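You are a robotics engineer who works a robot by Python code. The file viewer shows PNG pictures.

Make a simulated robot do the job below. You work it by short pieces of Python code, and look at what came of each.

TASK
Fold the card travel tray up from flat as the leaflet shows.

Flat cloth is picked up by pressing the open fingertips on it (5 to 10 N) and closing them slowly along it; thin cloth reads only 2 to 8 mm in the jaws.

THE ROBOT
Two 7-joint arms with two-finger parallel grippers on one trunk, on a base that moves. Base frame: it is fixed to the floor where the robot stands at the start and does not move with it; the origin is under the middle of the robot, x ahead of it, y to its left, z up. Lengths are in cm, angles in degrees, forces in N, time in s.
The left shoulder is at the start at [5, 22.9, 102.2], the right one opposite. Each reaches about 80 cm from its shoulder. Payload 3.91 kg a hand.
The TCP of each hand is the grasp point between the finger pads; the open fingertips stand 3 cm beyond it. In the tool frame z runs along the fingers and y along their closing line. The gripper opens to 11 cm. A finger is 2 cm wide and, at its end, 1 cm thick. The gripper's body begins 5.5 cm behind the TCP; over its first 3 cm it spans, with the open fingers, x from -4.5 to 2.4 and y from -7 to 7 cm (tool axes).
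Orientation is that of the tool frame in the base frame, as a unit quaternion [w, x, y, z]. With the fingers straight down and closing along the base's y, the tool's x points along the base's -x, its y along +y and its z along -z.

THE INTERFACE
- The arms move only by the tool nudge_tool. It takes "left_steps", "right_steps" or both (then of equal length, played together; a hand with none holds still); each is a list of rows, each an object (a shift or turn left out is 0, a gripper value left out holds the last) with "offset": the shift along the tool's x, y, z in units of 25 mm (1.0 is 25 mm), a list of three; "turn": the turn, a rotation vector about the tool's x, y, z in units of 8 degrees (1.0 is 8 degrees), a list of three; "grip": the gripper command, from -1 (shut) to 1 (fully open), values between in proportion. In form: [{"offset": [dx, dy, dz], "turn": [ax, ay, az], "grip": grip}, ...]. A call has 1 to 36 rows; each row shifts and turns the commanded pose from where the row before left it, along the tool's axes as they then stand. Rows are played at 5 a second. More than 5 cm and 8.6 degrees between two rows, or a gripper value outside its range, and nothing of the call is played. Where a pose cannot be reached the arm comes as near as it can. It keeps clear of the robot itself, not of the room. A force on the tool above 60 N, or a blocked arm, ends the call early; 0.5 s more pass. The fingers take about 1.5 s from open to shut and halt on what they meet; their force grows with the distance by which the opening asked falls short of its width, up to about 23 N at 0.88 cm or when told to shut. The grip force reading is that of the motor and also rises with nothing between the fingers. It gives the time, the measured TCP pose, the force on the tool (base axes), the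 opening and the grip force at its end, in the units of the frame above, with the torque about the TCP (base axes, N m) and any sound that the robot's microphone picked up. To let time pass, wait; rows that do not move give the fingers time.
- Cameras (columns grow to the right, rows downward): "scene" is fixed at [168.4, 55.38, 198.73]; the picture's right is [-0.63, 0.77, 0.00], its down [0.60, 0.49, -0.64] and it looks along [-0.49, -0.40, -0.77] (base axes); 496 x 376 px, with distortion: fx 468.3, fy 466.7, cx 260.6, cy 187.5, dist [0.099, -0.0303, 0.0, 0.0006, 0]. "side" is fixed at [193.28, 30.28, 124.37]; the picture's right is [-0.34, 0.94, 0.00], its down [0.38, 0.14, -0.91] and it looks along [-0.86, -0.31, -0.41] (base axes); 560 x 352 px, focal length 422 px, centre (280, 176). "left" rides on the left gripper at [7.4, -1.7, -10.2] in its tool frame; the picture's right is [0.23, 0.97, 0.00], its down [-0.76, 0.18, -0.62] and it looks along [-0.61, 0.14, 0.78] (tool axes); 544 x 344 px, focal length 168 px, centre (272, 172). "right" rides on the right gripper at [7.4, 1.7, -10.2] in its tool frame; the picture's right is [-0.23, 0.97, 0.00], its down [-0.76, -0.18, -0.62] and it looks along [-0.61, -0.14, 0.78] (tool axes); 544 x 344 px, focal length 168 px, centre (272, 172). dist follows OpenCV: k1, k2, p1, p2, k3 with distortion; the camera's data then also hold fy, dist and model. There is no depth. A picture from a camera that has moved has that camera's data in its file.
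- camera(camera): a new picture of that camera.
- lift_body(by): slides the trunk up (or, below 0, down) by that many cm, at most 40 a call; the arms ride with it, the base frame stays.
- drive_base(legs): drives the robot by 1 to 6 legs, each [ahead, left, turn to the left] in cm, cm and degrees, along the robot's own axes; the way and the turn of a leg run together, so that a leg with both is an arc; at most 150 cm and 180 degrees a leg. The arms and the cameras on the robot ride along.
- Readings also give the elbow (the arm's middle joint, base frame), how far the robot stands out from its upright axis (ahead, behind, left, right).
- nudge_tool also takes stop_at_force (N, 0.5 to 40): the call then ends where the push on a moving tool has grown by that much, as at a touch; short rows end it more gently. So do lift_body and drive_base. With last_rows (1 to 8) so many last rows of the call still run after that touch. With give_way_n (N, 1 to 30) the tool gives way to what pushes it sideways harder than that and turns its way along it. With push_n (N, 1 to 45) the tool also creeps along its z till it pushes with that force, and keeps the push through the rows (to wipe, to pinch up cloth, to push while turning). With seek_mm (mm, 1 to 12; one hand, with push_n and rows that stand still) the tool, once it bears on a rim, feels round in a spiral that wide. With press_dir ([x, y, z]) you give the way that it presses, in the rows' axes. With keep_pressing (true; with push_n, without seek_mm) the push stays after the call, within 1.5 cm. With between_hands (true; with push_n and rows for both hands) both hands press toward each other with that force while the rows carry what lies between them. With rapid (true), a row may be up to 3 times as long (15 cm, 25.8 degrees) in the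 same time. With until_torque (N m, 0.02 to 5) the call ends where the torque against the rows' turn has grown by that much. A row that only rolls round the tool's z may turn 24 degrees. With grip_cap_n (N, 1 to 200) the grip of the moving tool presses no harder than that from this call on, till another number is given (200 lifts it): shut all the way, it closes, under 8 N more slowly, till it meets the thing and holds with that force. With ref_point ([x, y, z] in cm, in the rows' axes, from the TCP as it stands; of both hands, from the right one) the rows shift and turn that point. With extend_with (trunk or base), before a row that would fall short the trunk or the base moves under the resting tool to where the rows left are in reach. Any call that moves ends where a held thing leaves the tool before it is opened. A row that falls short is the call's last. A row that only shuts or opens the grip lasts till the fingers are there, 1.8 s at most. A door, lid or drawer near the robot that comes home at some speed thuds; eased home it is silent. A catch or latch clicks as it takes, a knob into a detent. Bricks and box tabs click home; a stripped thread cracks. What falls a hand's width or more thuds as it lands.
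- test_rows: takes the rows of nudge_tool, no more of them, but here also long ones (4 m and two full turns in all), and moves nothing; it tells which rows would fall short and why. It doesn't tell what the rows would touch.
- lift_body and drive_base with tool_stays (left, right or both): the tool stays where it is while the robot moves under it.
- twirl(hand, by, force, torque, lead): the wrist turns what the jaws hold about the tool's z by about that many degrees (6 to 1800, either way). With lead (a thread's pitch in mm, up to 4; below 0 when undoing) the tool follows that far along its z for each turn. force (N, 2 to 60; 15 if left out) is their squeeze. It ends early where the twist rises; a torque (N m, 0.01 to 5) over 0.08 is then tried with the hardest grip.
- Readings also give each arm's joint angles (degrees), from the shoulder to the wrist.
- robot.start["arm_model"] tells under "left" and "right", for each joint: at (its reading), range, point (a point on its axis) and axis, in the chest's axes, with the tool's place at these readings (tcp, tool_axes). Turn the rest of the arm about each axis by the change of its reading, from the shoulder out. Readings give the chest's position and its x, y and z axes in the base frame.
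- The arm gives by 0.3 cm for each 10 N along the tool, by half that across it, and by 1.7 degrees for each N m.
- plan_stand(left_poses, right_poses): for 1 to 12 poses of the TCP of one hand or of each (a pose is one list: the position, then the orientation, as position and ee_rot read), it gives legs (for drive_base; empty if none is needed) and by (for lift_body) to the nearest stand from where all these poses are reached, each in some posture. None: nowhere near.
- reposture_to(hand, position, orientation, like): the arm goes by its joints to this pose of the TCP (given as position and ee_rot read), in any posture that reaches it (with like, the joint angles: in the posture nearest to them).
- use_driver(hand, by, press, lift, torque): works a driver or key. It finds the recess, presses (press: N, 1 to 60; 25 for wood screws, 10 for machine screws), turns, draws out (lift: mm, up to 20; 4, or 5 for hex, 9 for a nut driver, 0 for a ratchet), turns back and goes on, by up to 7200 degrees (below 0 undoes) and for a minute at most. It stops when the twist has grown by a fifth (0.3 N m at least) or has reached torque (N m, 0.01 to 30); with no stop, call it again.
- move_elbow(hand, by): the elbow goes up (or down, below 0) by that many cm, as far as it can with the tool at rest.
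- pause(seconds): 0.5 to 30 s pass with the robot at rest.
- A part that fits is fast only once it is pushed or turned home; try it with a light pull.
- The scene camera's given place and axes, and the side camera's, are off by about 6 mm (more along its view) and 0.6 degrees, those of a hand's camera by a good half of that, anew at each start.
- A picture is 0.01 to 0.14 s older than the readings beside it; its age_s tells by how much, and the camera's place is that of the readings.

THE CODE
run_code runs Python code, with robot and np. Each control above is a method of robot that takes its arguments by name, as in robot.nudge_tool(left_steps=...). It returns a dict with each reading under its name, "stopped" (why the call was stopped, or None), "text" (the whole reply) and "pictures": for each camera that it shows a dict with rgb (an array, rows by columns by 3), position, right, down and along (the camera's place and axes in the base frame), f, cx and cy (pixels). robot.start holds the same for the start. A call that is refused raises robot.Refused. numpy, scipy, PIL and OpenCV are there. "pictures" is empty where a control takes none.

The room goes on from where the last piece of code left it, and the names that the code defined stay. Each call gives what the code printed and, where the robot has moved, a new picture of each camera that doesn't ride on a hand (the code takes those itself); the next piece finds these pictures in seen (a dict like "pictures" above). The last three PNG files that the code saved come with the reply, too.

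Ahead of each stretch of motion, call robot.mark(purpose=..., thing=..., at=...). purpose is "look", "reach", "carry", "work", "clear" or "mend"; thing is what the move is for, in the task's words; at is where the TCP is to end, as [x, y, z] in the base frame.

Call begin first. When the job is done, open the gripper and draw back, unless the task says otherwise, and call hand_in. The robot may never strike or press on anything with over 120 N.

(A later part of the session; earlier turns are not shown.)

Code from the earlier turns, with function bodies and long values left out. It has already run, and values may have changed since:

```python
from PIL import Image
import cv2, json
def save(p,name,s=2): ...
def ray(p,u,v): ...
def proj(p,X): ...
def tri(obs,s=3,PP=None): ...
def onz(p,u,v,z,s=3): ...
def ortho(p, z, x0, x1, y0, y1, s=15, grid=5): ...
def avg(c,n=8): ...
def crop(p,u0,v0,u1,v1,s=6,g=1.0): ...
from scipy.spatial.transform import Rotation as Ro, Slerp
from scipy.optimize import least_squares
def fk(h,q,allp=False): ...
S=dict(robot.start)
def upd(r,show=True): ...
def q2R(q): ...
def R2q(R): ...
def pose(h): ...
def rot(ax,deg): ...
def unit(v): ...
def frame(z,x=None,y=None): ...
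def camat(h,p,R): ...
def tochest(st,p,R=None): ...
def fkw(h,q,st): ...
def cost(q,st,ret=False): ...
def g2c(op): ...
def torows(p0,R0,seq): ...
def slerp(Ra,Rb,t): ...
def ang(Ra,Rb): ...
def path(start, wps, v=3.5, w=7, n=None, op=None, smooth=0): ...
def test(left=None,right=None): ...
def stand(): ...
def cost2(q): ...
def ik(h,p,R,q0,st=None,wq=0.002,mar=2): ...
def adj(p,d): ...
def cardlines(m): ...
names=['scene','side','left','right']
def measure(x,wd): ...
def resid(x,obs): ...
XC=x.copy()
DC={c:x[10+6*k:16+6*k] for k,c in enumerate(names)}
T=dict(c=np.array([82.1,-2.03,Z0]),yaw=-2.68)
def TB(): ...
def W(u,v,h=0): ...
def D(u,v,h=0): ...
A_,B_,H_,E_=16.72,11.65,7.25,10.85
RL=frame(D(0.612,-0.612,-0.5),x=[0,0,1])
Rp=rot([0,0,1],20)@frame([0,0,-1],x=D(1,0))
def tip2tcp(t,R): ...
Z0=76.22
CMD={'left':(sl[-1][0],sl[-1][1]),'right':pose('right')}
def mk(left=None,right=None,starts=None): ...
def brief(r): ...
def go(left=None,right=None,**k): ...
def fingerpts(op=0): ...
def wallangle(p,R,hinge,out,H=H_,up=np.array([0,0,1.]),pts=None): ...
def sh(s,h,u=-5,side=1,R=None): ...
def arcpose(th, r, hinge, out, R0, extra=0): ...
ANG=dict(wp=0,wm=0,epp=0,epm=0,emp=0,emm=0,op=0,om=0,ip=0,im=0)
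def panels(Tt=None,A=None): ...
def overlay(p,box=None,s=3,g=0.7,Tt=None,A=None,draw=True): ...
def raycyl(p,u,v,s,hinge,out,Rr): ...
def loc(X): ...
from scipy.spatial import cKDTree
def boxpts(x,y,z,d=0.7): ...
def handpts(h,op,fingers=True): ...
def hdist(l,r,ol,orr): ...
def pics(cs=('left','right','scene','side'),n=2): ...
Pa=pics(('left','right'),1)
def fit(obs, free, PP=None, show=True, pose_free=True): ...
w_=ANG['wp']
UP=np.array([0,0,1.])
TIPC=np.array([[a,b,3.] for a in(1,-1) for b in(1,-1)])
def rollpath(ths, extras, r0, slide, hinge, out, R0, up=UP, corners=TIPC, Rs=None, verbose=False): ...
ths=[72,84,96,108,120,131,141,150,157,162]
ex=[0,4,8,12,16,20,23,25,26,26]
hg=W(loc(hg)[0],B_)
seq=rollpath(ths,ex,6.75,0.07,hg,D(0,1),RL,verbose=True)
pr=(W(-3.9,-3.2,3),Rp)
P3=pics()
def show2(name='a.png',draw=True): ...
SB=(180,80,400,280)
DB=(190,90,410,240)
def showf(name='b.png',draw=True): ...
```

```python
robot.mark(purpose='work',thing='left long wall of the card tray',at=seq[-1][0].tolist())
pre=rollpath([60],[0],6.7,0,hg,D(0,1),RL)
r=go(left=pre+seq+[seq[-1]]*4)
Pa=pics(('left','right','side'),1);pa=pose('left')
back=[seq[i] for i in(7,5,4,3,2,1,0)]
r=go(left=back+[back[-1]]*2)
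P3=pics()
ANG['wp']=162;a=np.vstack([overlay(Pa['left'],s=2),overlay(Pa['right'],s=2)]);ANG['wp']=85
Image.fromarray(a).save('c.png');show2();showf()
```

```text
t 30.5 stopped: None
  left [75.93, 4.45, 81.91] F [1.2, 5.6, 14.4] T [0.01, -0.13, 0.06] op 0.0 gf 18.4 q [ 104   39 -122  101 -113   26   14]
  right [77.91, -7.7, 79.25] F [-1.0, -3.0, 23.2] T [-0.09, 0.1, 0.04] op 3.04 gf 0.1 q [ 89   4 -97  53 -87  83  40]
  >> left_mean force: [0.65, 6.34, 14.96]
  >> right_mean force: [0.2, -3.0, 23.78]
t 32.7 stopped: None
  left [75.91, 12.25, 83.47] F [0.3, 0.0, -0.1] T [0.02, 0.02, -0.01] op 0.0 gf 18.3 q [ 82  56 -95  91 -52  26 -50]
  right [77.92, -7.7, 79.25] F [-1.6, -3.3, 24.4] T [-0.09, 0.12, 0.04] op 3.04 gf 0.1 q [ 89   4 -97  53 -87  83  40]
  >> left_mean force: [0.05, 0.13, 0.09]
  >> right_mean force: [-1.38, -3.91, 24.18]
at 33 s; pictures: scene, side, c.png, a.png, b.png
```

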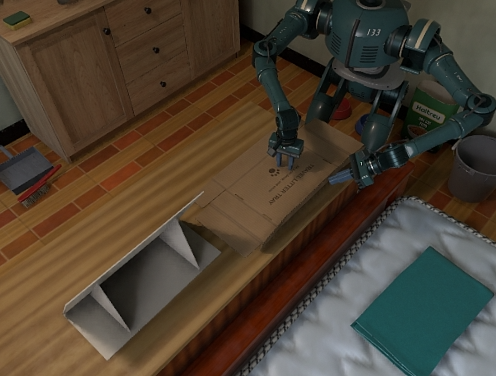

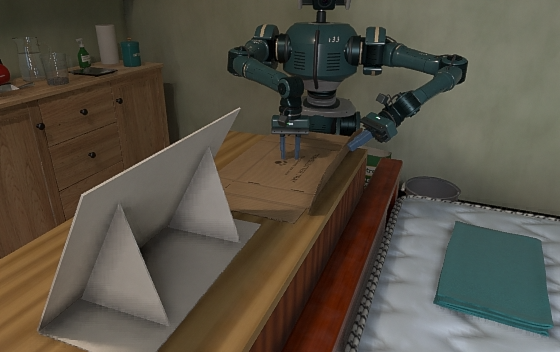

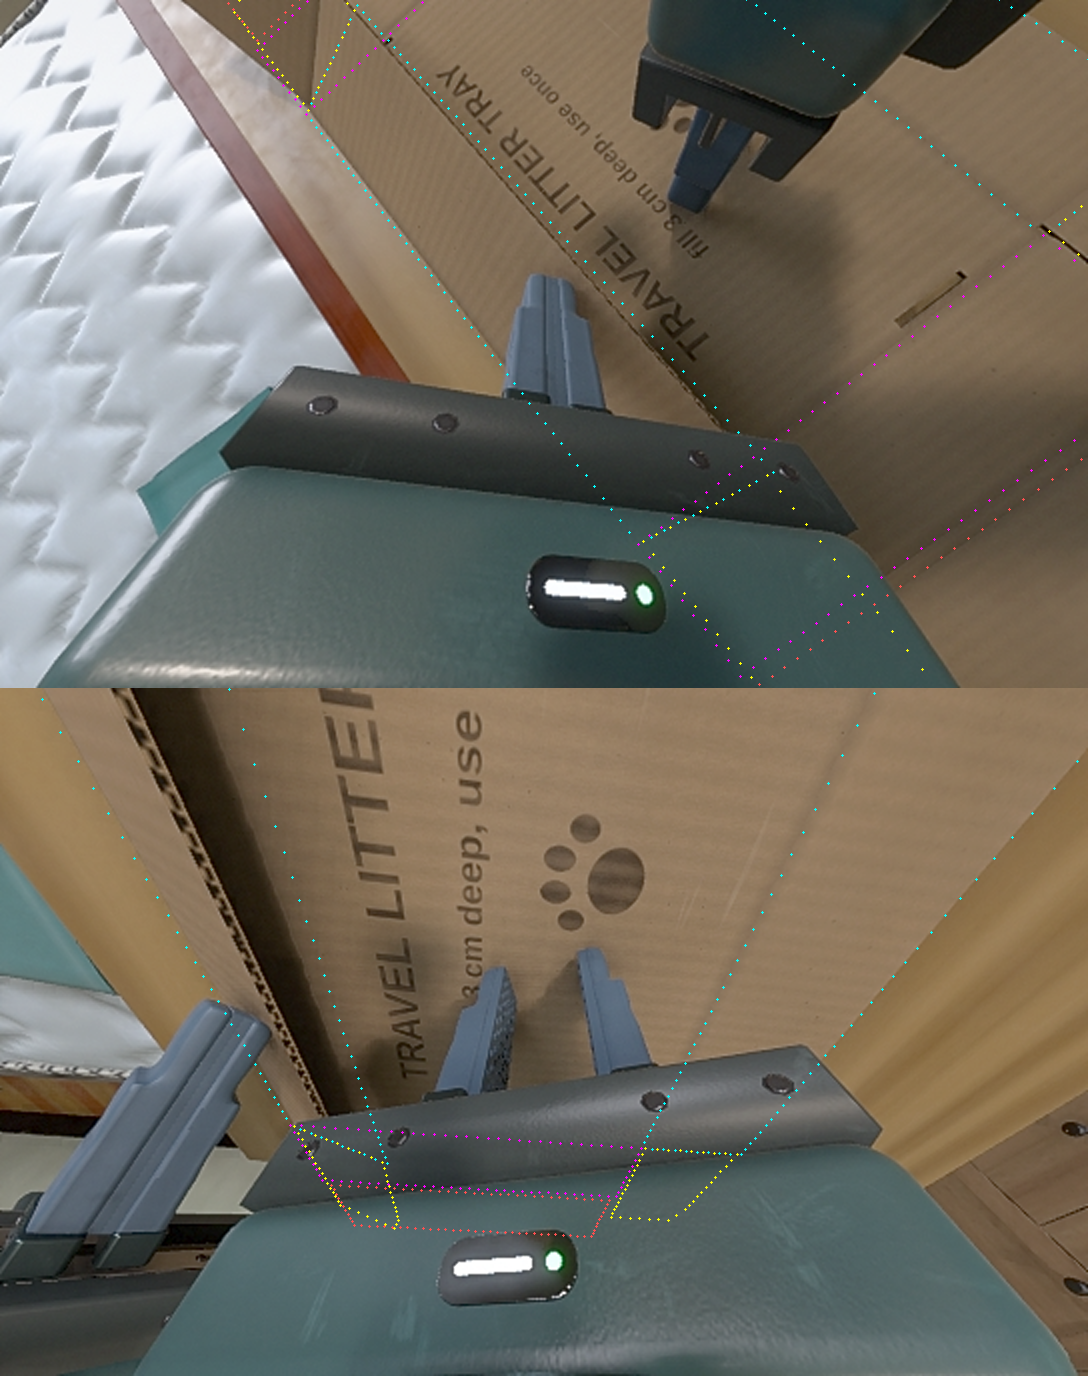

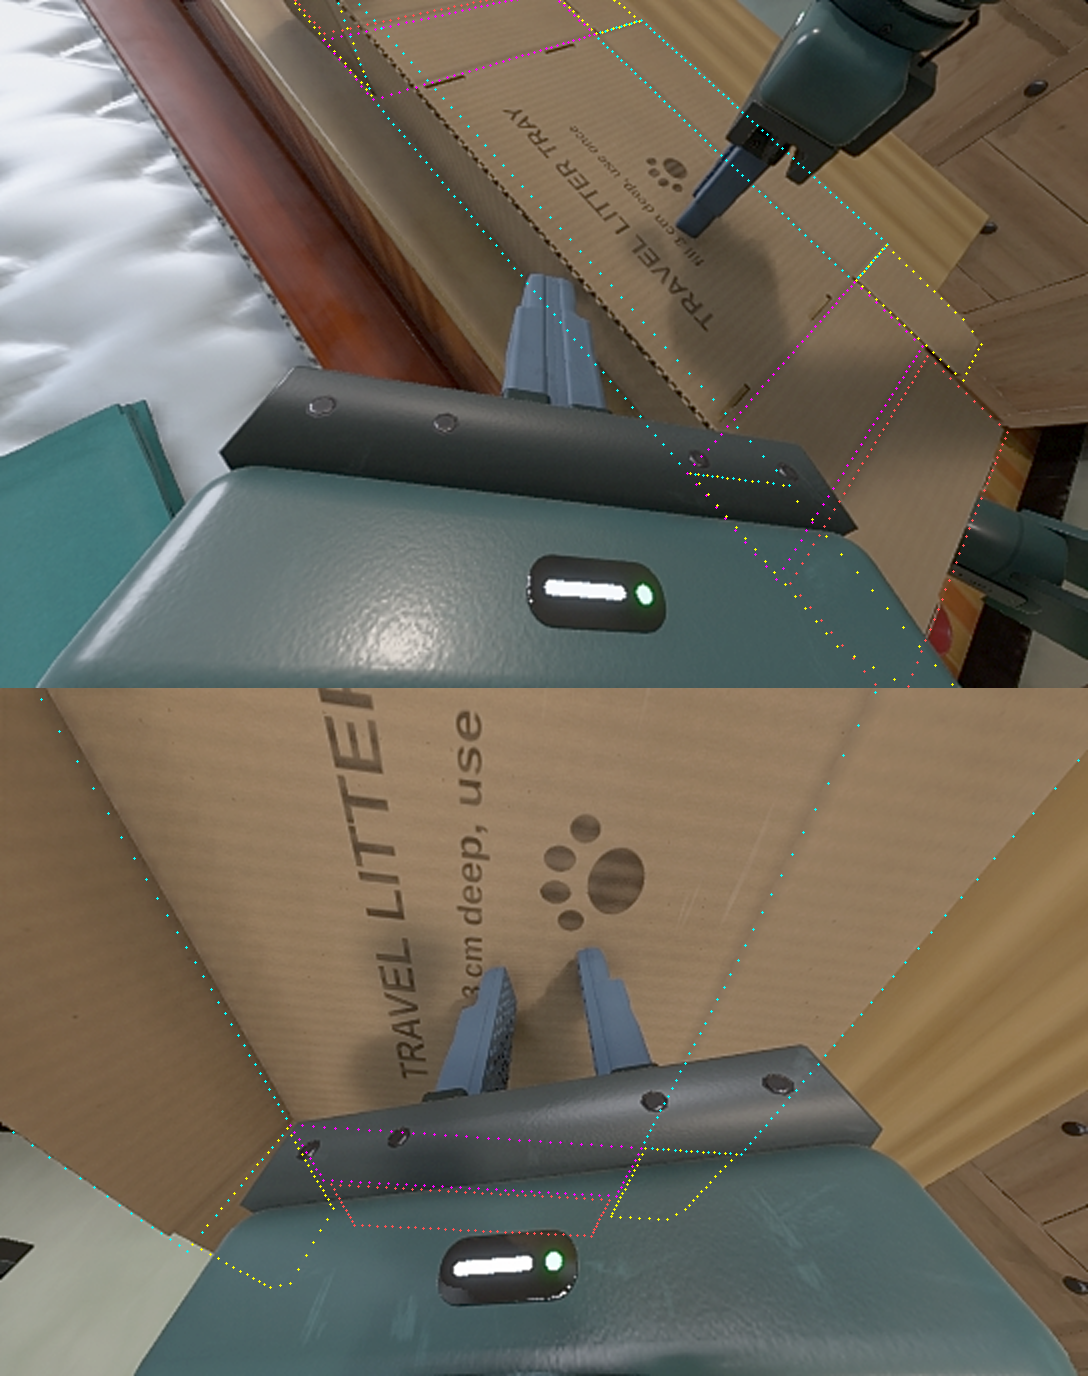

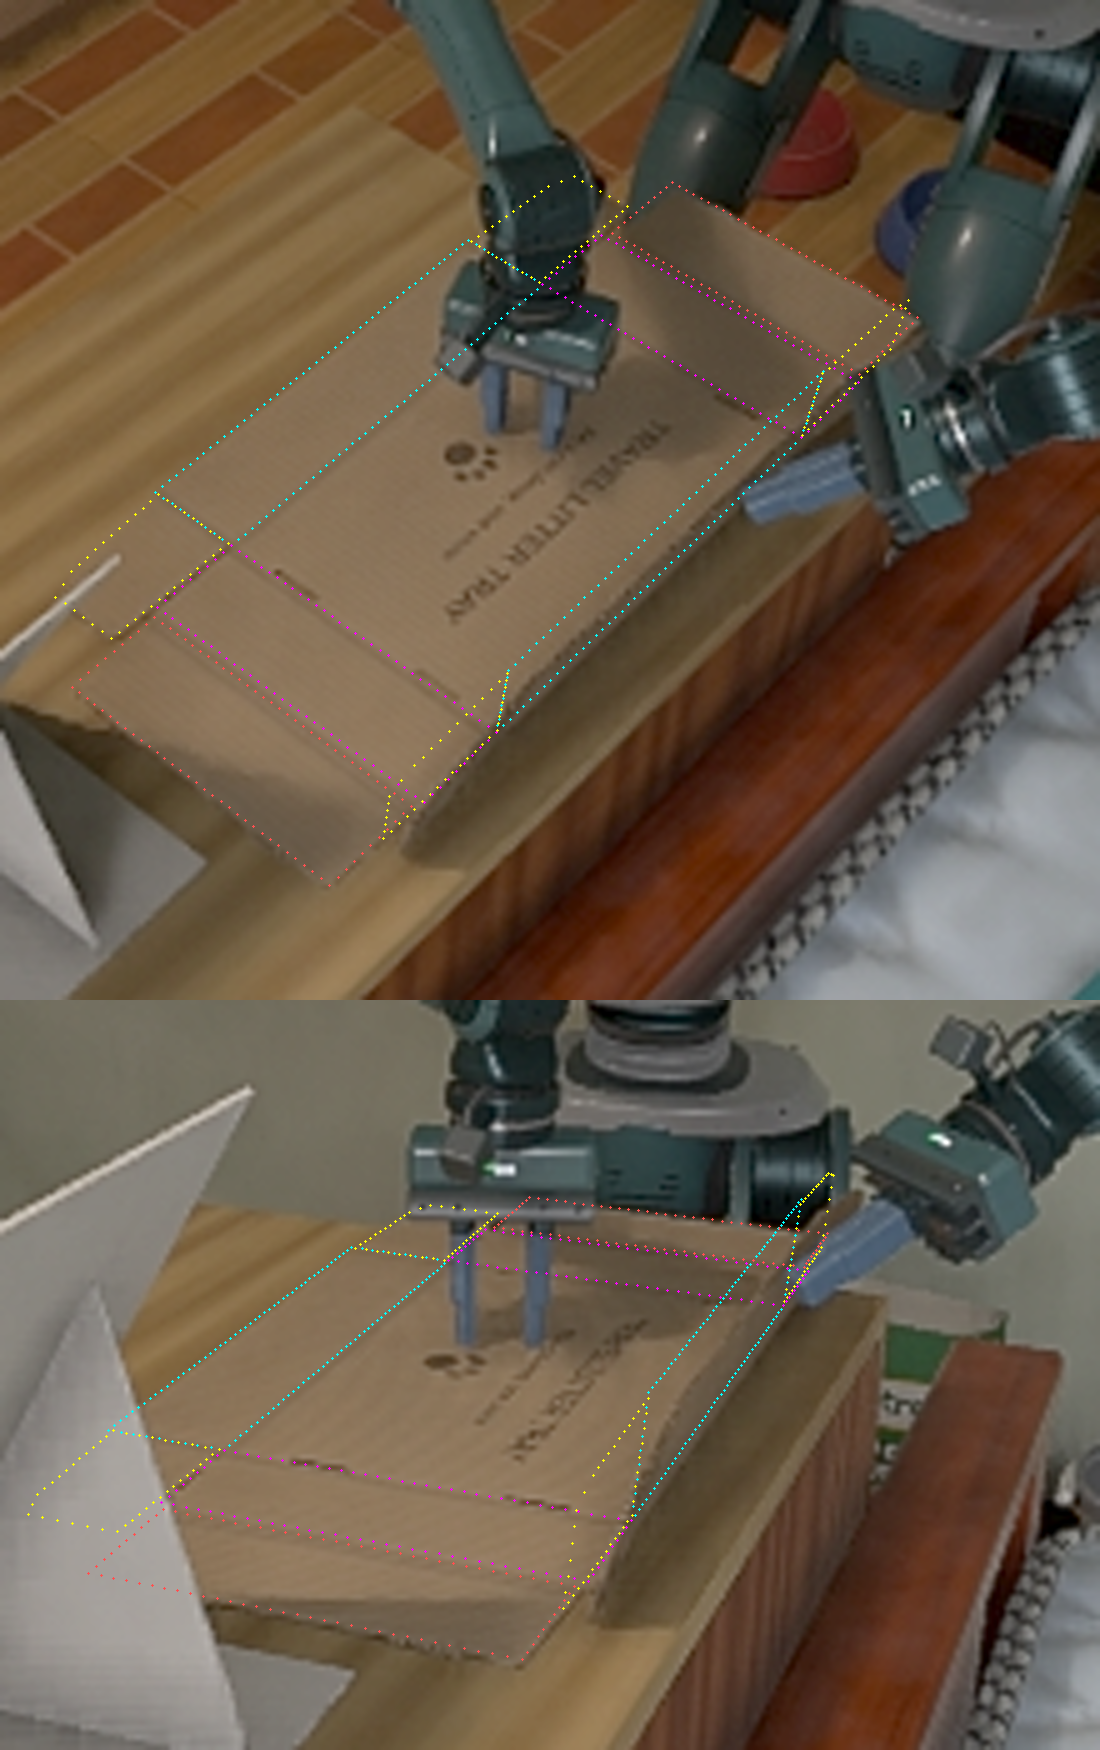

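```python
def unadj(p,d):
    q=dict(p);M2=np.stack([p['right'],p['down'],p['along']],1);M=M2@Ro.from_rotvec(np.radians(d[3:])).as_matrix().T
    q['position']=np.array(p['position'])-M@d[:3];q['right'],q['down'],q['along']=M.T;return q
V=[('right',P3['right']),('left',P3['left']),('left',Pa['left']),('scene',P3['scene'])]
def patch(p,u,v,hw=2.0,s=20):
    a=np.arange(-hw,hw,1/s);U,Vv=np.meshgrid(u+a,v+a,indexing='ij');X=T['c']+np.stack([U,Vv,0*U],-1)@TB().T
    uv=proj(p,X).astype(np.float32)-.5;g=cv2.cvtColor(p['rgb'],cv2.COLOR_RGB2GRAY).astype(np.float32)
    I=np.log(cv2.remap(g,uv[...,0],uv[...,1],cv2.INTER_CUBIC).clip(0)+5);return cv2.GaussianBlur(I,(0,0),1.5)-cv2.GaussianBlur(I,(0,0),12)
M=[]
for u,v in[(-9.5,3),(-6,3),(-2.5,3),(1,3),(3,3),(0,-5.8),(0,-1),(2.5,-1)]:
    ref=patch(V[0][1],u,v,1.8)
    for k in(1,2,3):
        sc=cv2.matchTemplate(patch(V[k][1],u,v,2.8),ref,cv2.TM_CCOEFF_NORMED);i,j=np.unravel_index(sc.argmax(),sc.shape)
        du,dv=(i-20)/20,(j-20)/20
        if sc.max()>0.6: M.append((k,proj(V[0][1],W(u,v)),proj(V[k][1],W(u+du,v+dv))));print((u,v),k,round(float(sc.max()),2),du,dv)
V0=[(c,unadj(p,DC[c])) for c,p in V]
obs0=measure(XC,0.5)
# own fingers, from the pictures at 3x / 2x: inner tip corner (x=+1) and step
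FO=[('right',(1011/3,364/3),(1,5.5,3)),('right',(1008/3,428/3),(-1,5.5,3)),('right',(635/3,446/3),(1,-5.5,3)),('right',(658/3,490/3),(-1,-5.5,3)),('right',(1114/3,404/3),(1,6.95,0)),('right',(548/3,512/3),(1,-6.95,0)),
    ('left',(629/3,371/3),(1,-5.5,3)),('left',(630/3,434/3),(-1,-5.5,3)),('left',(1004/3,455/3),(1,5.5,3)),('left',(978/3,500/3),(-1,5.5,3)),('left',(526/3,413/3),(1,-6.95,0)),('left',(1089/3,522/3),(1,6.95,0))]
cm={'right':dict(position=np.array([7.4,1.7,-10.2]),f=167.5,cx=272.,cy=172.),'left':dict(position=np.array([7.4,-1.7,-10.2]),f=167.5,cx=272.,cy=172.)}
for h in cm:
    p,R=pose(h);c=unadj(P3[h],DC[h]);print(h,R.T@(c['position']-p))
    for k in('right','down','along'): cm[h][k]=R.T@c[k]
def res2(x):
    d={c:x[10+6*k:16+6*k] for k,c in enumerate(names)};Q=[adj(p,d[c]) for c,p in V0];r=[(x[3]-Z0)/0.07]
    for k,a,b in M: r+=list((onz(Q[0],*a,x[3],1)-onz(Q[k],*b,x[3],1))[:2]/0.12)
    for h,uv,X in FO: r+=list((proj(adj(cm[h],d[h]),X)-uv)/1.5)
    return np.r_[resid(x,obs0),r]
r=least_squares(res2,XC);x=r.x;print(x[:10]);print(x[10:].reshape(4,6));print(r.fun[-24-2*len(M)-1:].round(1))
```

```text
(-9.5, 3) 1 0.95 -0.05 -0.3
(-9.5, 3) 2 0.86 0.0 -0.15
(-9.5, 3) 3 0.64 -0.05 0.45
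(-6, 3) 1 0.96 -0.05 -0.3
(-6, 3) 2 0.97 0.05 -0.15
(-6, 3) 3 0.63 0.0 0.4
(-2.5, 3) 1 0.97 0.05 -0.35
(-2.5, 3) 2 0.98 0.1 -0.2
(-2.5, 3) 3 0.79 0.05 0.45
(1, 3) 1 0.98 0.1 -0.35
(1, 3) 2 0.99 0.15 -0.2
(1, 3) 3 0.84 0.15 0.4
(0, -5.8) 1 0.95 0.0 -0.4
(0, -5.8) 3 0.89 0.05 0.3
(0, -1) 1 0.9 0.05 -0.35
(0, -1) 2 0.7 0.1 -0.2
(0, -1) 3 0.67 0.0 0.35
(2.5, -1) 1 0.91 0.1 -0.4
(2.5, -1) 2 0.82 0.15 -0.25
(2.5, -1) 3 0.74 0.05 0.3
right [  7.35   1.67 -10.05]
left [  7.42  -1.75 -10.02]
[82.18 -2.22 -2.69 76.23 16.68 11.63  7.34 10.88  7.39 15.33]
[[-0.15  0.09 -0.29 -0.09  0.   -0.14]
 [-0.07 -0.17  0.   -0.03  0.39  0.05]
 [-0.11 -0.07  0.05  0.15 -0.03  0.22]
 [-0.07  0.06 -0.06 -0.42  0.07 -0.17]]
[ 0.2  0.2  0.1 -0.1 -0.2  0.5 -0.3  0.7 -0.  -0.2 -0.3  0.3 -0.1  0.2  0.3 -0.4  0.  -0.  -0.6  0.1  0.3 -0.7 -0.1 -0.8 -0.4  0.6  0.2 -0.2  0.5
  0.3  0.1 -0.4 -0.1  0.4  0.   0.   0.5 -0.8  0.3 -0.1  0.4 -1.  -0.4 -0.5 -0.5 -0.2 -1.1  0.7  0.6 -0.1 -0.7  0.6 -0.3  0.2  0.4 -0.   0.4 -0.1
 -0.8 -0.4  0.6 -0.6 -0.1  0.   0. ]
at 33 s; pictures: none, as the robot has not moved
```

```python
DCo=dict(DC);DC={c:x[10+6*k:16+6*k] for k,c in enumerate(names)}
Pa={c:adj(unadj(p,DCo[c]),DC[c]) for c,p in Pa.items()}
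P3=pics(n=4);A_,B_,H_=16.68,11.63,7.3
fit([('right',47/2,1,'base',2,3),('right',290/2,(1118-688)/2,'base',2,3),('right',873/2,(692-688)/2,'base',0,1),('right',685/2,(1060-688)/2,'base',0,1),('right',1085/2,(750-688)/2,'wm',2,3),('right',820/2,(1058-688)/2,'wm',2,3),
     ('right',10/2,(1128-688)/2,'wp',2,3),('right',168/2,(1236-688)/2,'wp',2,3),('left',350/2,35/2,'wp',2,3),('left',715/2,425/2,'wp',2,3),('left',856/2,282/2,'base',0,None),('left',1006/2,431/2,'im',3,None),('scene',180+225/5,100+445/5,'base',1,None)],['wp'])
w_=ANG['wp'];ANG['wp']=135
fit([('right',122/2,1,'wp',2,3),('right',325/2,(1112-688)/2,'wp',2,3)],['wp'],Pa,pose_free=False);ANG['wp']=w_
Image.fromarray(np.vstack([overlay(P3['left'],(120,0,260,70),8),overlay(P3['right'],(0,200,140,290),8)])).save('a.png')
Image.fromarray(np.hstack([overlay(P3['side'],(290,120,380,230),8),overlay(P3['side'],(290,120,380,230),8,draw=False)])).save('b.png')
```

```text
shift [-0.05  0.09  0.63] T [82.09 -4.32 76.22] -1.26 {'wp': 75.5} res [-2.1  0.5 -0.1 -1.1  0.5  1.3 -2.1 -1.2  2.7 -1.4  1.1  0.  -0.6  1.4 -0.7 -0.7 -2.1 -0.5  1.5]
shift [ 0. -0. -0.] T [82.09 -4.32 76.22] -1.26 {'wp': 146.1} res [-0.3  0.4]
at 33 s; pictures: a.png, b.png
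```

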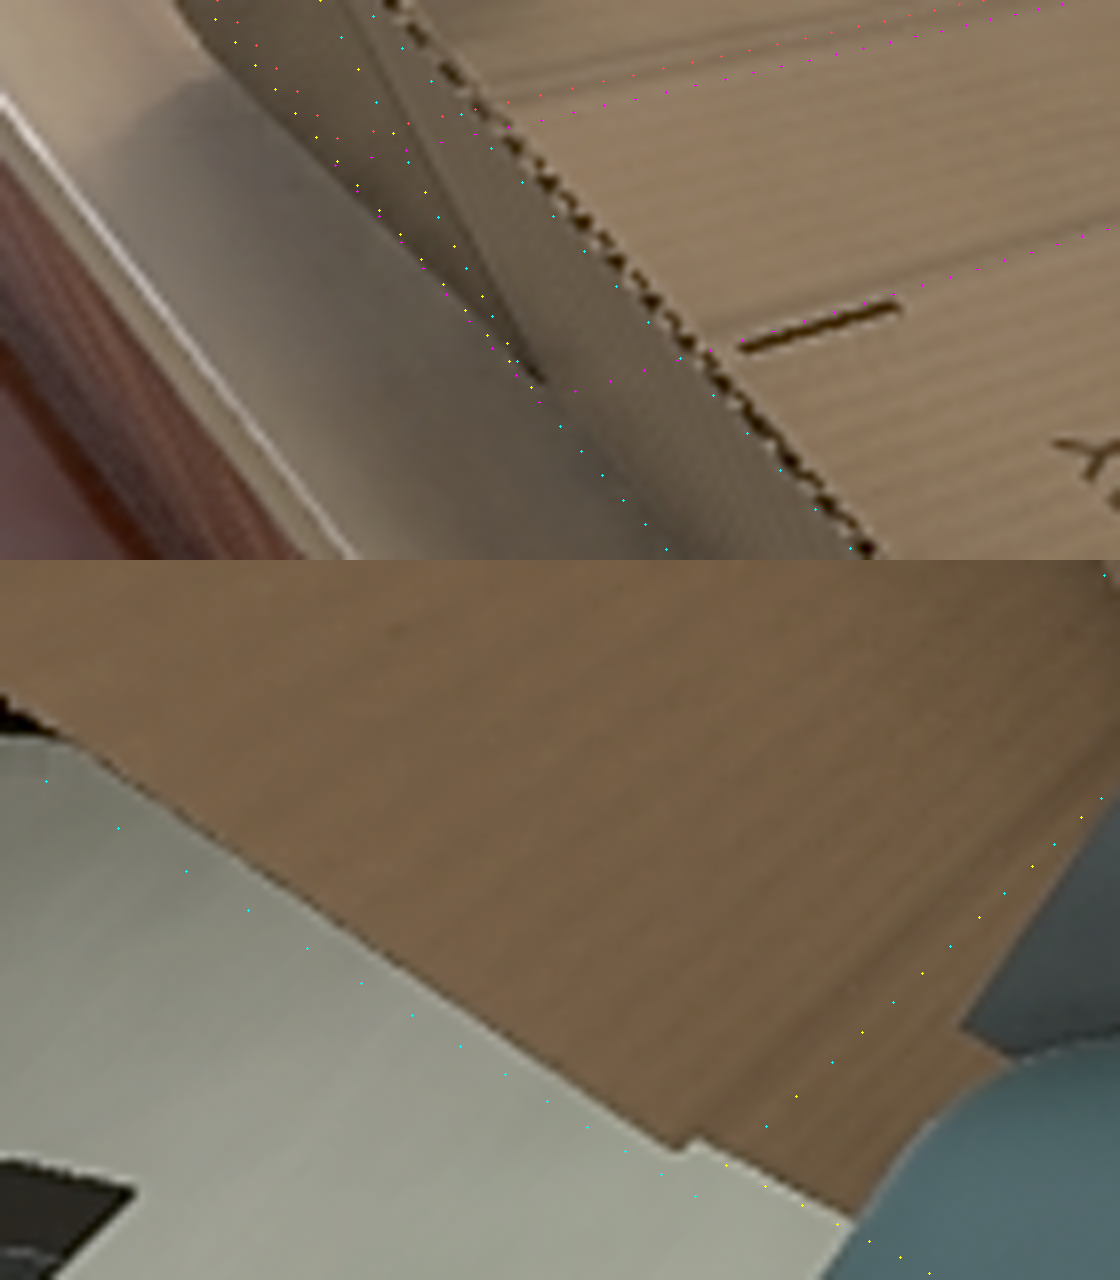

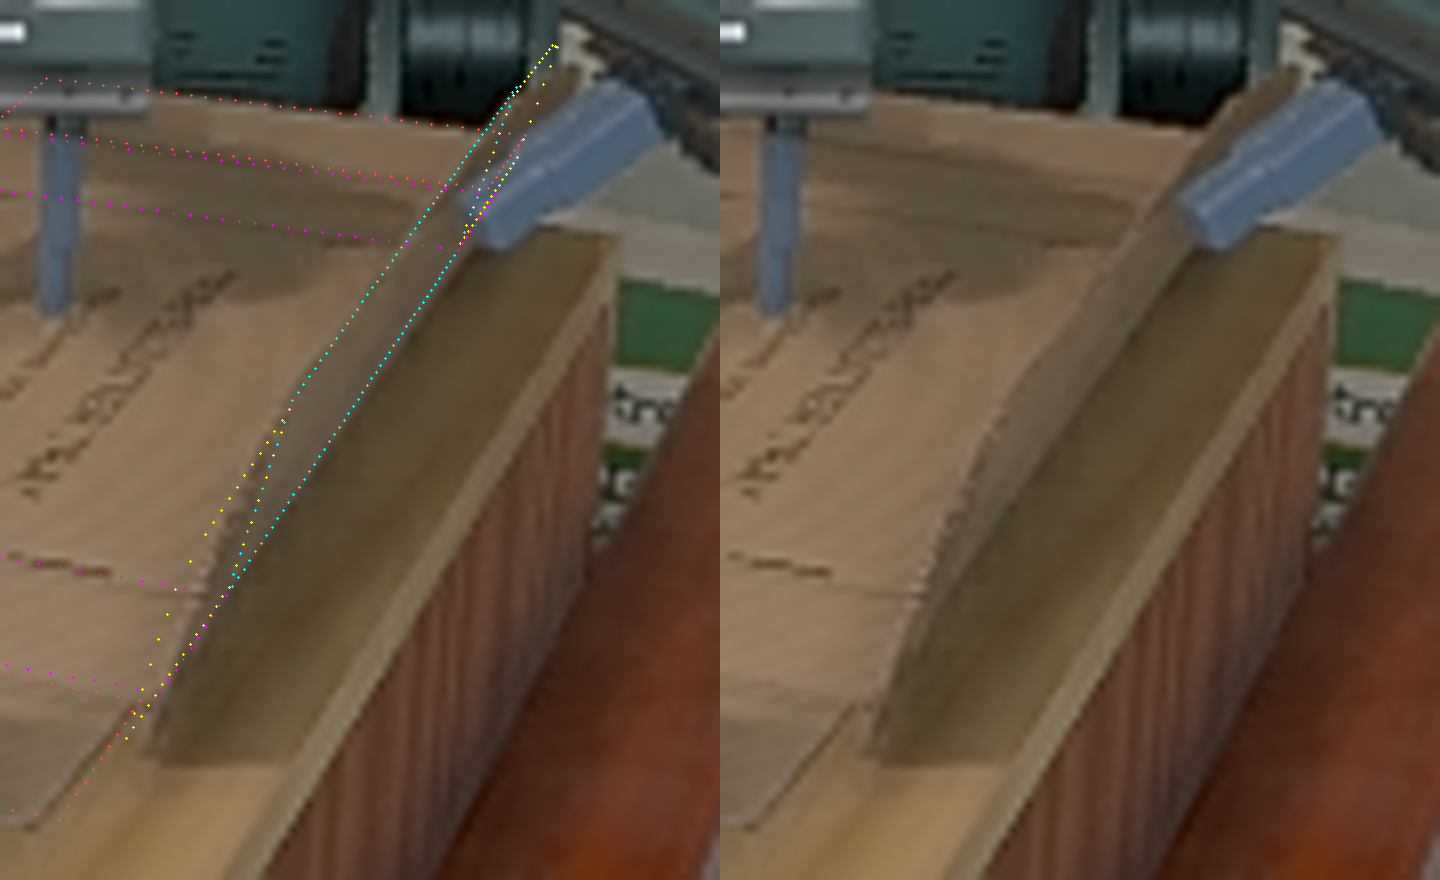

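```python
T['yaw']=-1.9;T['c']=np.array([82.25,-4.3,Z0]);ANG['wp']=76;ANG['epp']=ANG['emp']=-6;H_=7.15
T1=dict(c=T['c'].copy(),yaw=T['yaw']);T2=dict(c=np.array([71.8,-13.2,Z0]),yaw=-92.4)
def Wt(Tt,u,v,h=0): return Tt['c']+rot([0,0,1],Tt['yaw'])@np.array([u,v,h],float)
def Dt(Tt,u,v,h=0): return rot([0,0,1],Tt['yaw'])@np.array([u,v,h],float)
def pinch(Tt,u,side,th,r,xdir):
    t=np.radians(th);d=Dt(Tt,0,side*np.cos(t),np.sin(t));R=frame(-d,x=Dt(Tt,xdir,0));return (Wt(Tt,u,side*B_)+r*d,R)
def chain(h,seq,q=None,st=None,every=1):
    q=np.array(S[h+'_joint angles']) if q is None else q
    for i,e in enumerate(seq):
        q,er=ik(h,e[0],e[1],q,st)
        if i%every==0 or i==len(seq)-1 or er>.1: print(i,e[0],q.round(),round(er,2),'elbow',fkw(h,q,st or stand())[2][3])
    return q
UPN=-11
pA=pinch(T1,UPN,1,90,5.6,1);pB=pinch(T2,UPN,1,103,5.6,1)
def carry(t):
    yaw=T1['yaw']+(T2['yaw']-T1['yaw'])*t;g0,g1=Wt(T1,UPN,B_),Wt(T2,UPN,B_)
    g=g0+(g1-g0)*np.array([t**1.5,t,0])+np.array([-3.5,0,0])*np.sin(np.pi*t**0.7)
    return dict(c=g-rot([0,0,1],yaw)@np.array([UPN,B_,0]),yaw=yaw)
cs=[]
for t in np.linspace(0,1,15)[1:]:
    Tt=carry(t);X=np.vstack(list(panels(Tt,dict(ANG,wp=90)).values()));print(round(t,2),Tt['c'][:2],'xmax',X[:,0].max().round(1),'xmin',X[:,0].min().round(1))
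    cs.append(pinch(Tt,UPN,1,90+13*t,5.6,1))
sl=path(CMD['left'],[(pA[0]+[0,2,6.5],pA[1]),pA],smooth=2)
chain('left',sl+cs,every=5)
test(left=sl+cs,right=path(CMD['right'],[(np.array([64,-26,88.]),frame(Dt(T2,-.7,.5,-.5),x=[0,0,1]))],n=len(sl)))
for a,b in[(.612,.612),(.7,.5),(.78,.38)]:
  for u in(-3,-8):
    RR=frame(Dt(T2,-a,b,-.5),x=[0,0,1])
    s=[(np.array([64,-26,88.]),RR),(tip2tcp(Wt(T2,u,-B_-10,3),RR),RR),(tip2tcp(Wt(T2,u,-B_-8.5,-2.8),RR),RR),(tip2tcp(Wt(T2,u,-B_-6,-2.8),RR),RR)]
    print(a,u,end=' ');test(right=s)
```

```text
0.07 [79.4  -6.16] xmax 112.6 xmin 46.2
0.14 [77.44 -7.85] xmax 111.2 xmin 43.7
0.21 [75.81 -9.37] xmax 109.6 xmin 42.0
0.29 [ 74.45 -10.69] xmax 107.9 xmin 41.0
0.36 [ 73.31 -11.82] xmax 106.0 xmin 40.6
0.43 [ 72.38 -12.75] xmax 103.9 xmin 40.2
0.5 [ 71.65 -13.48] xmax 101.6 xmin 40.2
0.57 [ 71.11 -14.  ] xmax 99.1 xmin 40.8
0.64 [ 70.76 -14.32] xmax 96.4 xmin 42.0
0.71 [ 70.6  -14.45] xmax 93.6 xmin 43.7
0.79 [ 70.62 -14.39] xmax 90.9 xmin 45.9
0.86 [ 70.82 -14.15] xmax 88.4 xmin 48.4
0.93 [ 71.22 -13.75] xmax 85.9 xmin 51.3
1.0 [ 71.8 -13.2] xmax 85.7 xmin 52.3
0 [75.54 12.28 83.63] [  90.   55. -104.   94.  -61.   25.  -34.] 0.0 elbow [ 38.48  36.23 101.95]
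5 [73.59 10.98 85.98] [ 113.   43. -122.   96.  -76.   46.   18.] 0.0 elbow [ 42.22  32.14 110.77]
10 [71.79  9.4  86.9 ] [ 116.   27. -124.   83.  -64.   71.   33.] 0.0 elbow [ 46.83  25.5  113.69]
15 [69.69  5.21 81.81] [ 112.   22. -125.   87.  -69.   67.   26.] 0.0 elbow [ 48.87  23.16 112.18]
20 [73.37  1.32 81.77] [ 108.   14. -122.   79.  -74.   68.   -3.] 0.0 elbow [ 50.96  19.38 110.88]
25 [80.87 -2.04 81.7 ] [ 101.    5. -116.   58.  -75.   66.  -44.] 0.0 elbow [ 53.05  14.58 107.26]
26 [82.62 -2.64 81.68] [  99.    2. -115.   51.  -75.   66.  -54.] 0.0 elbow [ 53.41  13.22 106.16]
every row is in reach
0.612 -3 right hand would fall short: row 2, 3, 4 (row 2: joint 4 at its end (1 is at the shoulder); short by 21.4 cm and 0.0 degrees; another posture of the arm reaches the last pose; with extend_with the robot looks for a place from which the rows are in reach)
0.612 -8 right hand would fall short: row 2, 3, 4 (row 2: joint 4 at its end (1 is at the shoulder); short by 24.5 cm and 0.0 degrees; another posture of the arm reaches the last pose; with extend_with the robot looks for a place from which the rows are in reach)
0.7 -3 right hand would fall short: row 2, 3, 4 (row 2: joint 4 at its end (1 is at the shoulder); short by 17.5 cm and 0.0 degrees; another posture of the arm reaches the last pose; with extend_with the robot looks for a place from which the rows are in reach)
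0.7 -8 right hand would fall short: row 2, 3, 4 (row 2: joint 4 at its end (1 is at the shoulder); short by 20.0 cm and 0.0 degrees; another posture of the arm reaches the last pose; with extend_with the robot looks for a place from which the rows are in reach)
0.78 -3 right hand would fall short: row 2, 3 (row 2: joint 4 at its end (1 is at the shoulder); short by 13.2 cm and 0.0 degrees; another posture of the arm reaches the last pose; with extend_with the robot looks for a place from which the rows are in reach)
0.78 -8 right hand would fall short: row 2, 3 (row 2: joint 4 at its end (1 is at the shoulder); short by 13.8 cm and 0.0 degrees; another posture of the arm reaches the last pose; with extend_with the robot looks for a place from which the rows are in reach)
at 33 s; pictures: scene, side
```

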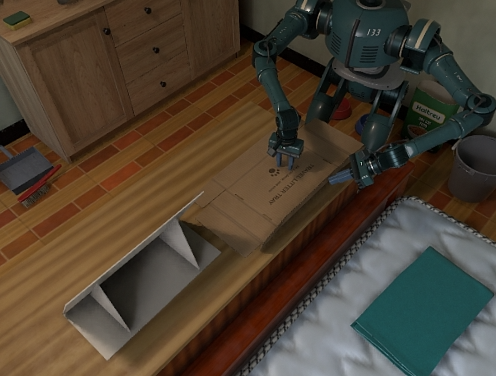

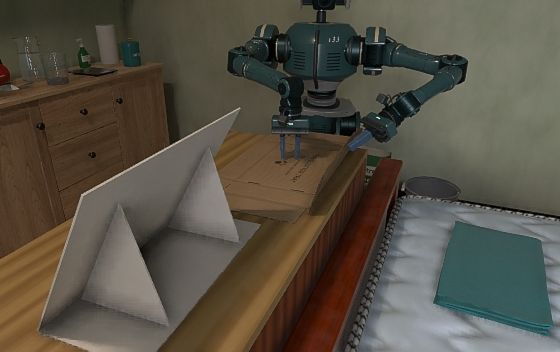

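```python
T2=dict(c=np.array([74.2,-13.3,Z0]),yaw=-92.4)
for dz in(0,8,14):
  for a,b in[(.7,.5),(.78,.38)]:
    for h,sg,u in(('right',-1,-6),('left',1,2)):
        RR=frame(Dt(T2,sg*a,b,-.5),x=[0,0,1]);o=np.array([0,0,-dz])
        s=[(tip2tcp(Wt(T2,u,-B_,9),RR)+o,RR),(tip2tcp(Wt(T2,u,-B_-9,3),RR)+o,RR),(tip2tcp(Wt(T2,u,-B_-8.7,-2),RR)+o,RR),(tip2tcp(Wt(T2,u,-B_-6,-2.8),RR)+o,RR),(tip2tcp(Wt(T2,u,-B_-4.5,4),RR)+o,RR)]
        print(dz,a,h,end=' ');test(**{h:s})
print('slide-right variant')
T3=dict(c=np.array([80,-25.2,Z0]),yaw=-2.4);RR=frame(Dt(T3,.612,.612,-.5),x=[0,0,1])
test(right=[(tip2tcp(Wt(T3,-6,-B_-9,3),RR),RR),(tip2tcp(Wt(T3,-6,-B_-6,-2.8),RR),RR)],left=[pinch(T3,UPN,1,90,5.6,1),(Wt(T3,-9,3,3),pA[1])])
```

```text
0 0.7 right right hand would fall short: row 2, 3, 4, 5 (row 2: joint 5 at its end (1 is at the shoulder); short by 6.7 cm and 0.0 degrees; another posture of the arm reaches the last pose; with extend_with the robot looks for a place from which the rows are in reach)
0 0.7 left every row is in reach
0 0.78 right every row is in reach
0 0.78 left every row is in reach
8 0.7 right right hand would fall short: row 2, 3, 4, 5 (row 2: the arm would meet the robot's body; short by 8.7 cm and 0.0 degrees; another posture of the arm reaches the last pose; with extend_with the robot looks for a place from which the rows are in reach)
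8 0.7 left every row is in reach
8 0.78 right every row is in reach
8 0.78 left every row is in reach
14 0.7 right right hand would fall short: row 2, 3, 4, 5 (row 2: the arm would meet the robot's body; short by 6.7 cm and 0.0 degrees; another posture of the arm reaches the last pose; with extend_with the robot looks for a place from which the rows are in reach)
14 0.7 left every row is in reach
14 0.78 right every row is in reach
14 0.78 left every row is in reach
slide-right variant
every row is in reach
at 33 s; pictures: scene, side
```

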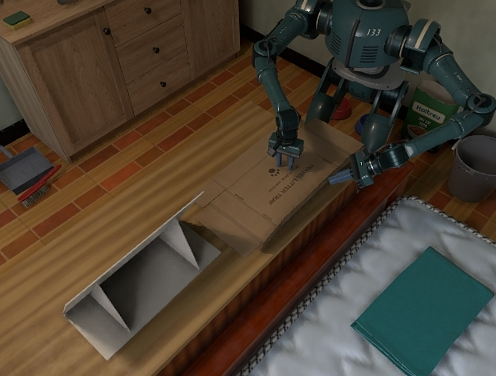

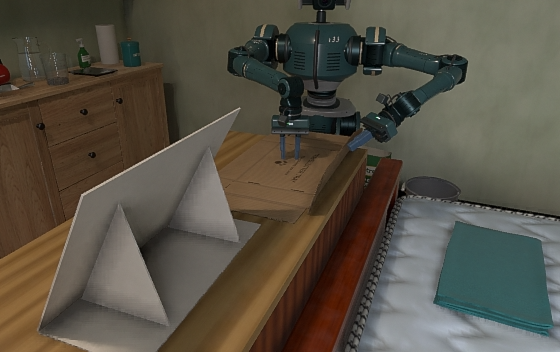

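```python
pA=pinch(T1,UPN,1,90,5.6,1);pA=(pA[0]+D(0,0.1),pA[1])
w1=(pA[0]+D(3,4.0,5.0),slerp(CMD['left'][1],pA[1],.45))
s1=path(CMD['left'],[w1,(pA[0]+D(0,1.6,6.0),pA[1])],op=4,smooth=1)
for e in s1[:2]: e[2]=0
s2=[(pA[0]+D(0,1.4,3.8),pA[1],4),(pA[0]+D(0,1.1,1.6),pA[1],4),(pA[0]+D(0,0.6,0.3),pA[1],3),(pA[0],pA[1],2.4),(pA[0],pA[1],0)]
def cardpts(Tt=None,A=None,keys=None):
    L=[]
    for k,X in panels(Tt,A).items():
        if keys and k not in keys: continue
        for i in range(1,len(X)-1):
            a,b,c=X[0],X[i],X[i+1];n=int(max(np.linalg.norm(b-a),np.linalg.norm(c-a))/0.4)+1
            u,v=np.meshgrid(np.arange(n+1),np.arange(n+1));m=u+v<=n;L.append(a+np.outer(u[m]/n,b-a)+np.outer(v[m]/n,c-a))
    return np.vstack(L)
def clear(h,seq,keys=None,A=None,fingers=True,op=None):
    tr=cKDTree(cardpts(None,A,keys));return [round(float(tr.query(handpts(h,(e[2] if len(e)>2 and e[2] is not None else (op or 0)),fingers)@e[1].T+e[0])[0].min()),1) for e in seq]
print(clear('left',s1+s2));print([hdist(e,pose('right'),e[2],3) for e in s1+s2])
cs=[pinch(carry(t),UPN,1,90+16*t,5.6,1) for t in np.linspace(0,1,15)[1:]]
r=test(left=s1+s2+cs)
```

```text
[0.3, 0.5, 0.1, 0.3, 0.7, 1.0, 1.3, 1.6, 1.9, 2.3, 2.6, 1.8, 1.5, 0.5, 0.0, 0.0]
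[10.05, 9.96, 8.55, 8.47, 8.41, 8.32, 7.52, 6.72, 5.95, 5.24, 4.56, 4.09, 3.5, 2.84, 2.29, 2.29]
left hand would fall short: row 23, 24, 25, 26, 27, 28 (row 23: the arm would meet the other arm; short by 1.4 cm and 6.0 degrees; the last pose is in reach with the trunk moved by -15.0 cm; with extend_with the robot looks for a place from which the rows are in reach)
at 33 s; pictures: scene, side
```

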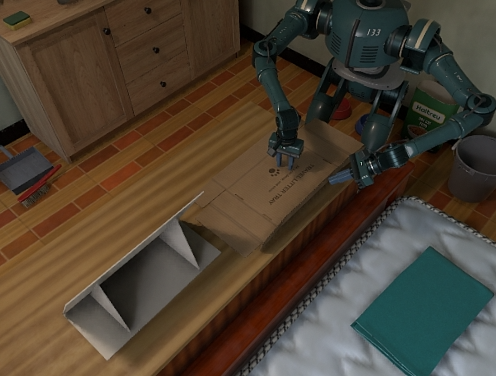

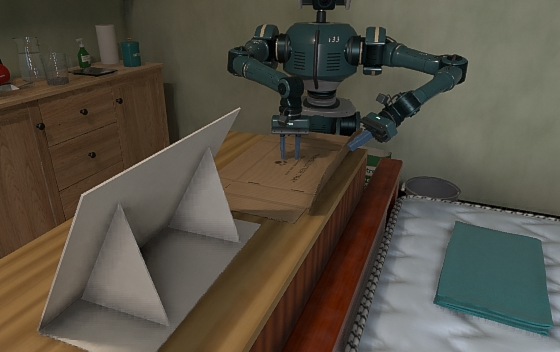

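```python
w1=(pA[0]+D(3,4.0,6.3),slerp(CMD['left'][1],pA[1],.4))
s1=path(CMD['left'],[w1,(pA[0]+D(0,1.6,6.0),pA[1])],op=4,smooth=1,w=8)
for e in s1[:2]: e[2]=0
robot.mark(purpose='reach',thing='raised long wall of the card tray',at=pA[0].tolist())
go(left=s1+s2)
P3=pics();ANG['wp']=90;show2()
CMD['right']=(pose('right')[0]-[0,0,0.9],pose('right')[1])
hov=np.array([74,-26,81.5])
sr=path(CMD['right'],[(pose('right')[0]+[0,0,2.2],Rp),(hov,Rp)],v=2.5,smooth=0)
r=test(left=[CMD['left']]*2+cs,right=sr)
print([hdist(a,b,0,3) for a,b in zip([CMD['left']]*2+cs,sr+[sr[-1]]*20)])
```

```text
t 36.5 stopped: None
  left [71.89, 7.6, 82.1] F [1.8, -0.2, -0.3] T [-0.1, -0.05, -0.01] op 0.27 gf 22.7 q [ 111   23 -126   81  -65   68   37]
  right [77.92, -7.7, 79.25] F [-2.1, -3.6, 25.8] T [-0.11, 0.15, 0.04] op 3.04 gf 0.0 q [ 89   4 -97  53 -87  84  40]
every row is in reach
[2.28, 3.79, 5.28, 6.55, 7.83, 9.14, 10.5, 11.32, 12.17, 10.82, 9.69, 8.8, 8.17, 7.82, 7.75, 7.97]
at 37 s; pictures: scene, side, a.png
```

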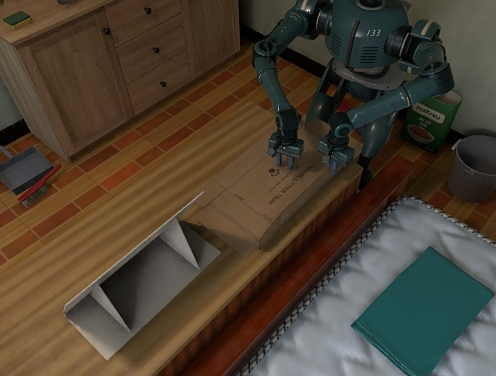

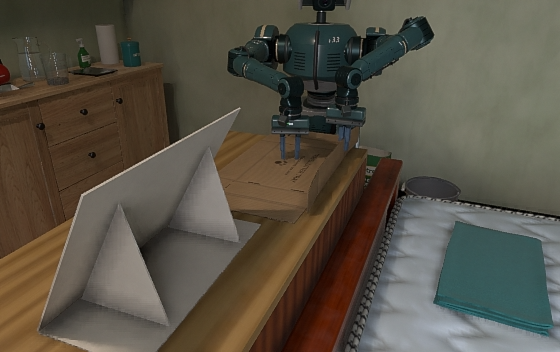

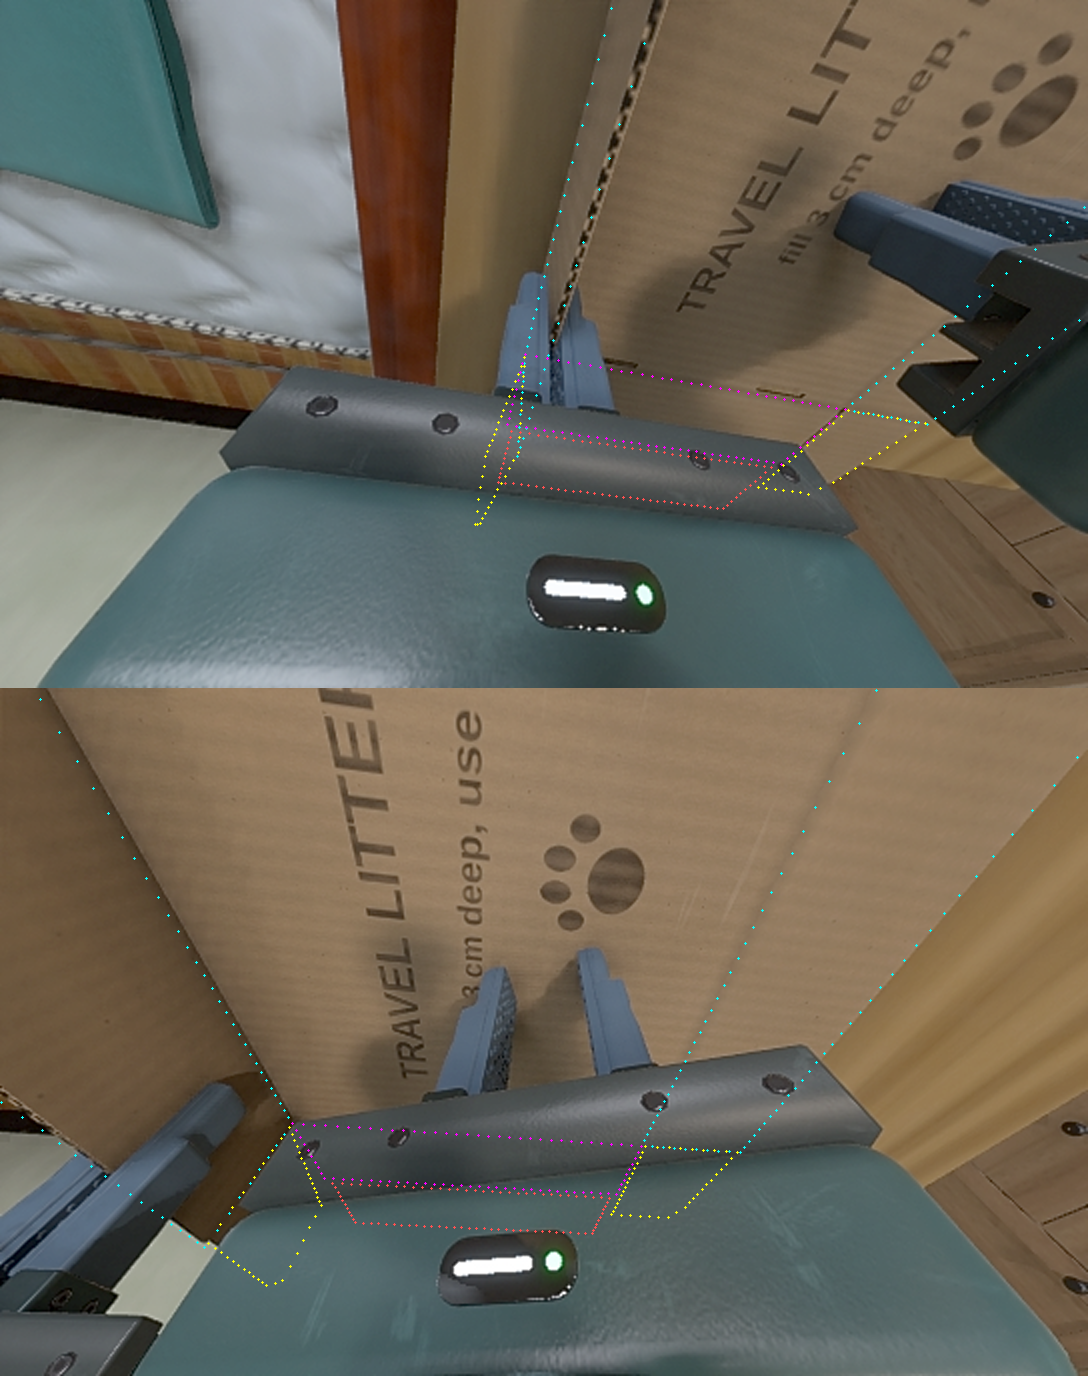

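```python
cs2=[(p+[0,0,0.15 if i<len(cs)-1 else 0],R) for i,(p,R) in enumerate(cs)]
robot.mark(purpose='carry',thing='card travel tray, turned across the table',at=cs2[-1][0].tolist())
go(left=[CMD['left']]*2+cs2,right=sr)
T.update(c=T2['c'].copy(),yaw=T2['yaw']);ANG['wp']=106
P3=pics();SB=(190,60,410,260);DB=(180,80,400,230);show2();showf();print(CMD['left'][0],CMD['right'][0])
```

```text
t 40.3 stopped: None
  left [84.85, -2.82, 81.94] F [-1.7, 0.5, 4.3] T [0.06, 0.12, 0.18] op 0.23 gf 22.9 q [  97    0 -114   44  -76   66  -57]
  right [73.87, -26.0, 81.27] F [-0.6, -0.5, -0.3] T [0.03, -0.01, 0.0] op 3.04 gf 0.1 q [ 93  40 -97  91 -88  85  42]
[84.74 -2.73 81.6 ] [ 74.  -26.   81.5]
at 40 s; pictures: scene, side, a.png, b.png
```

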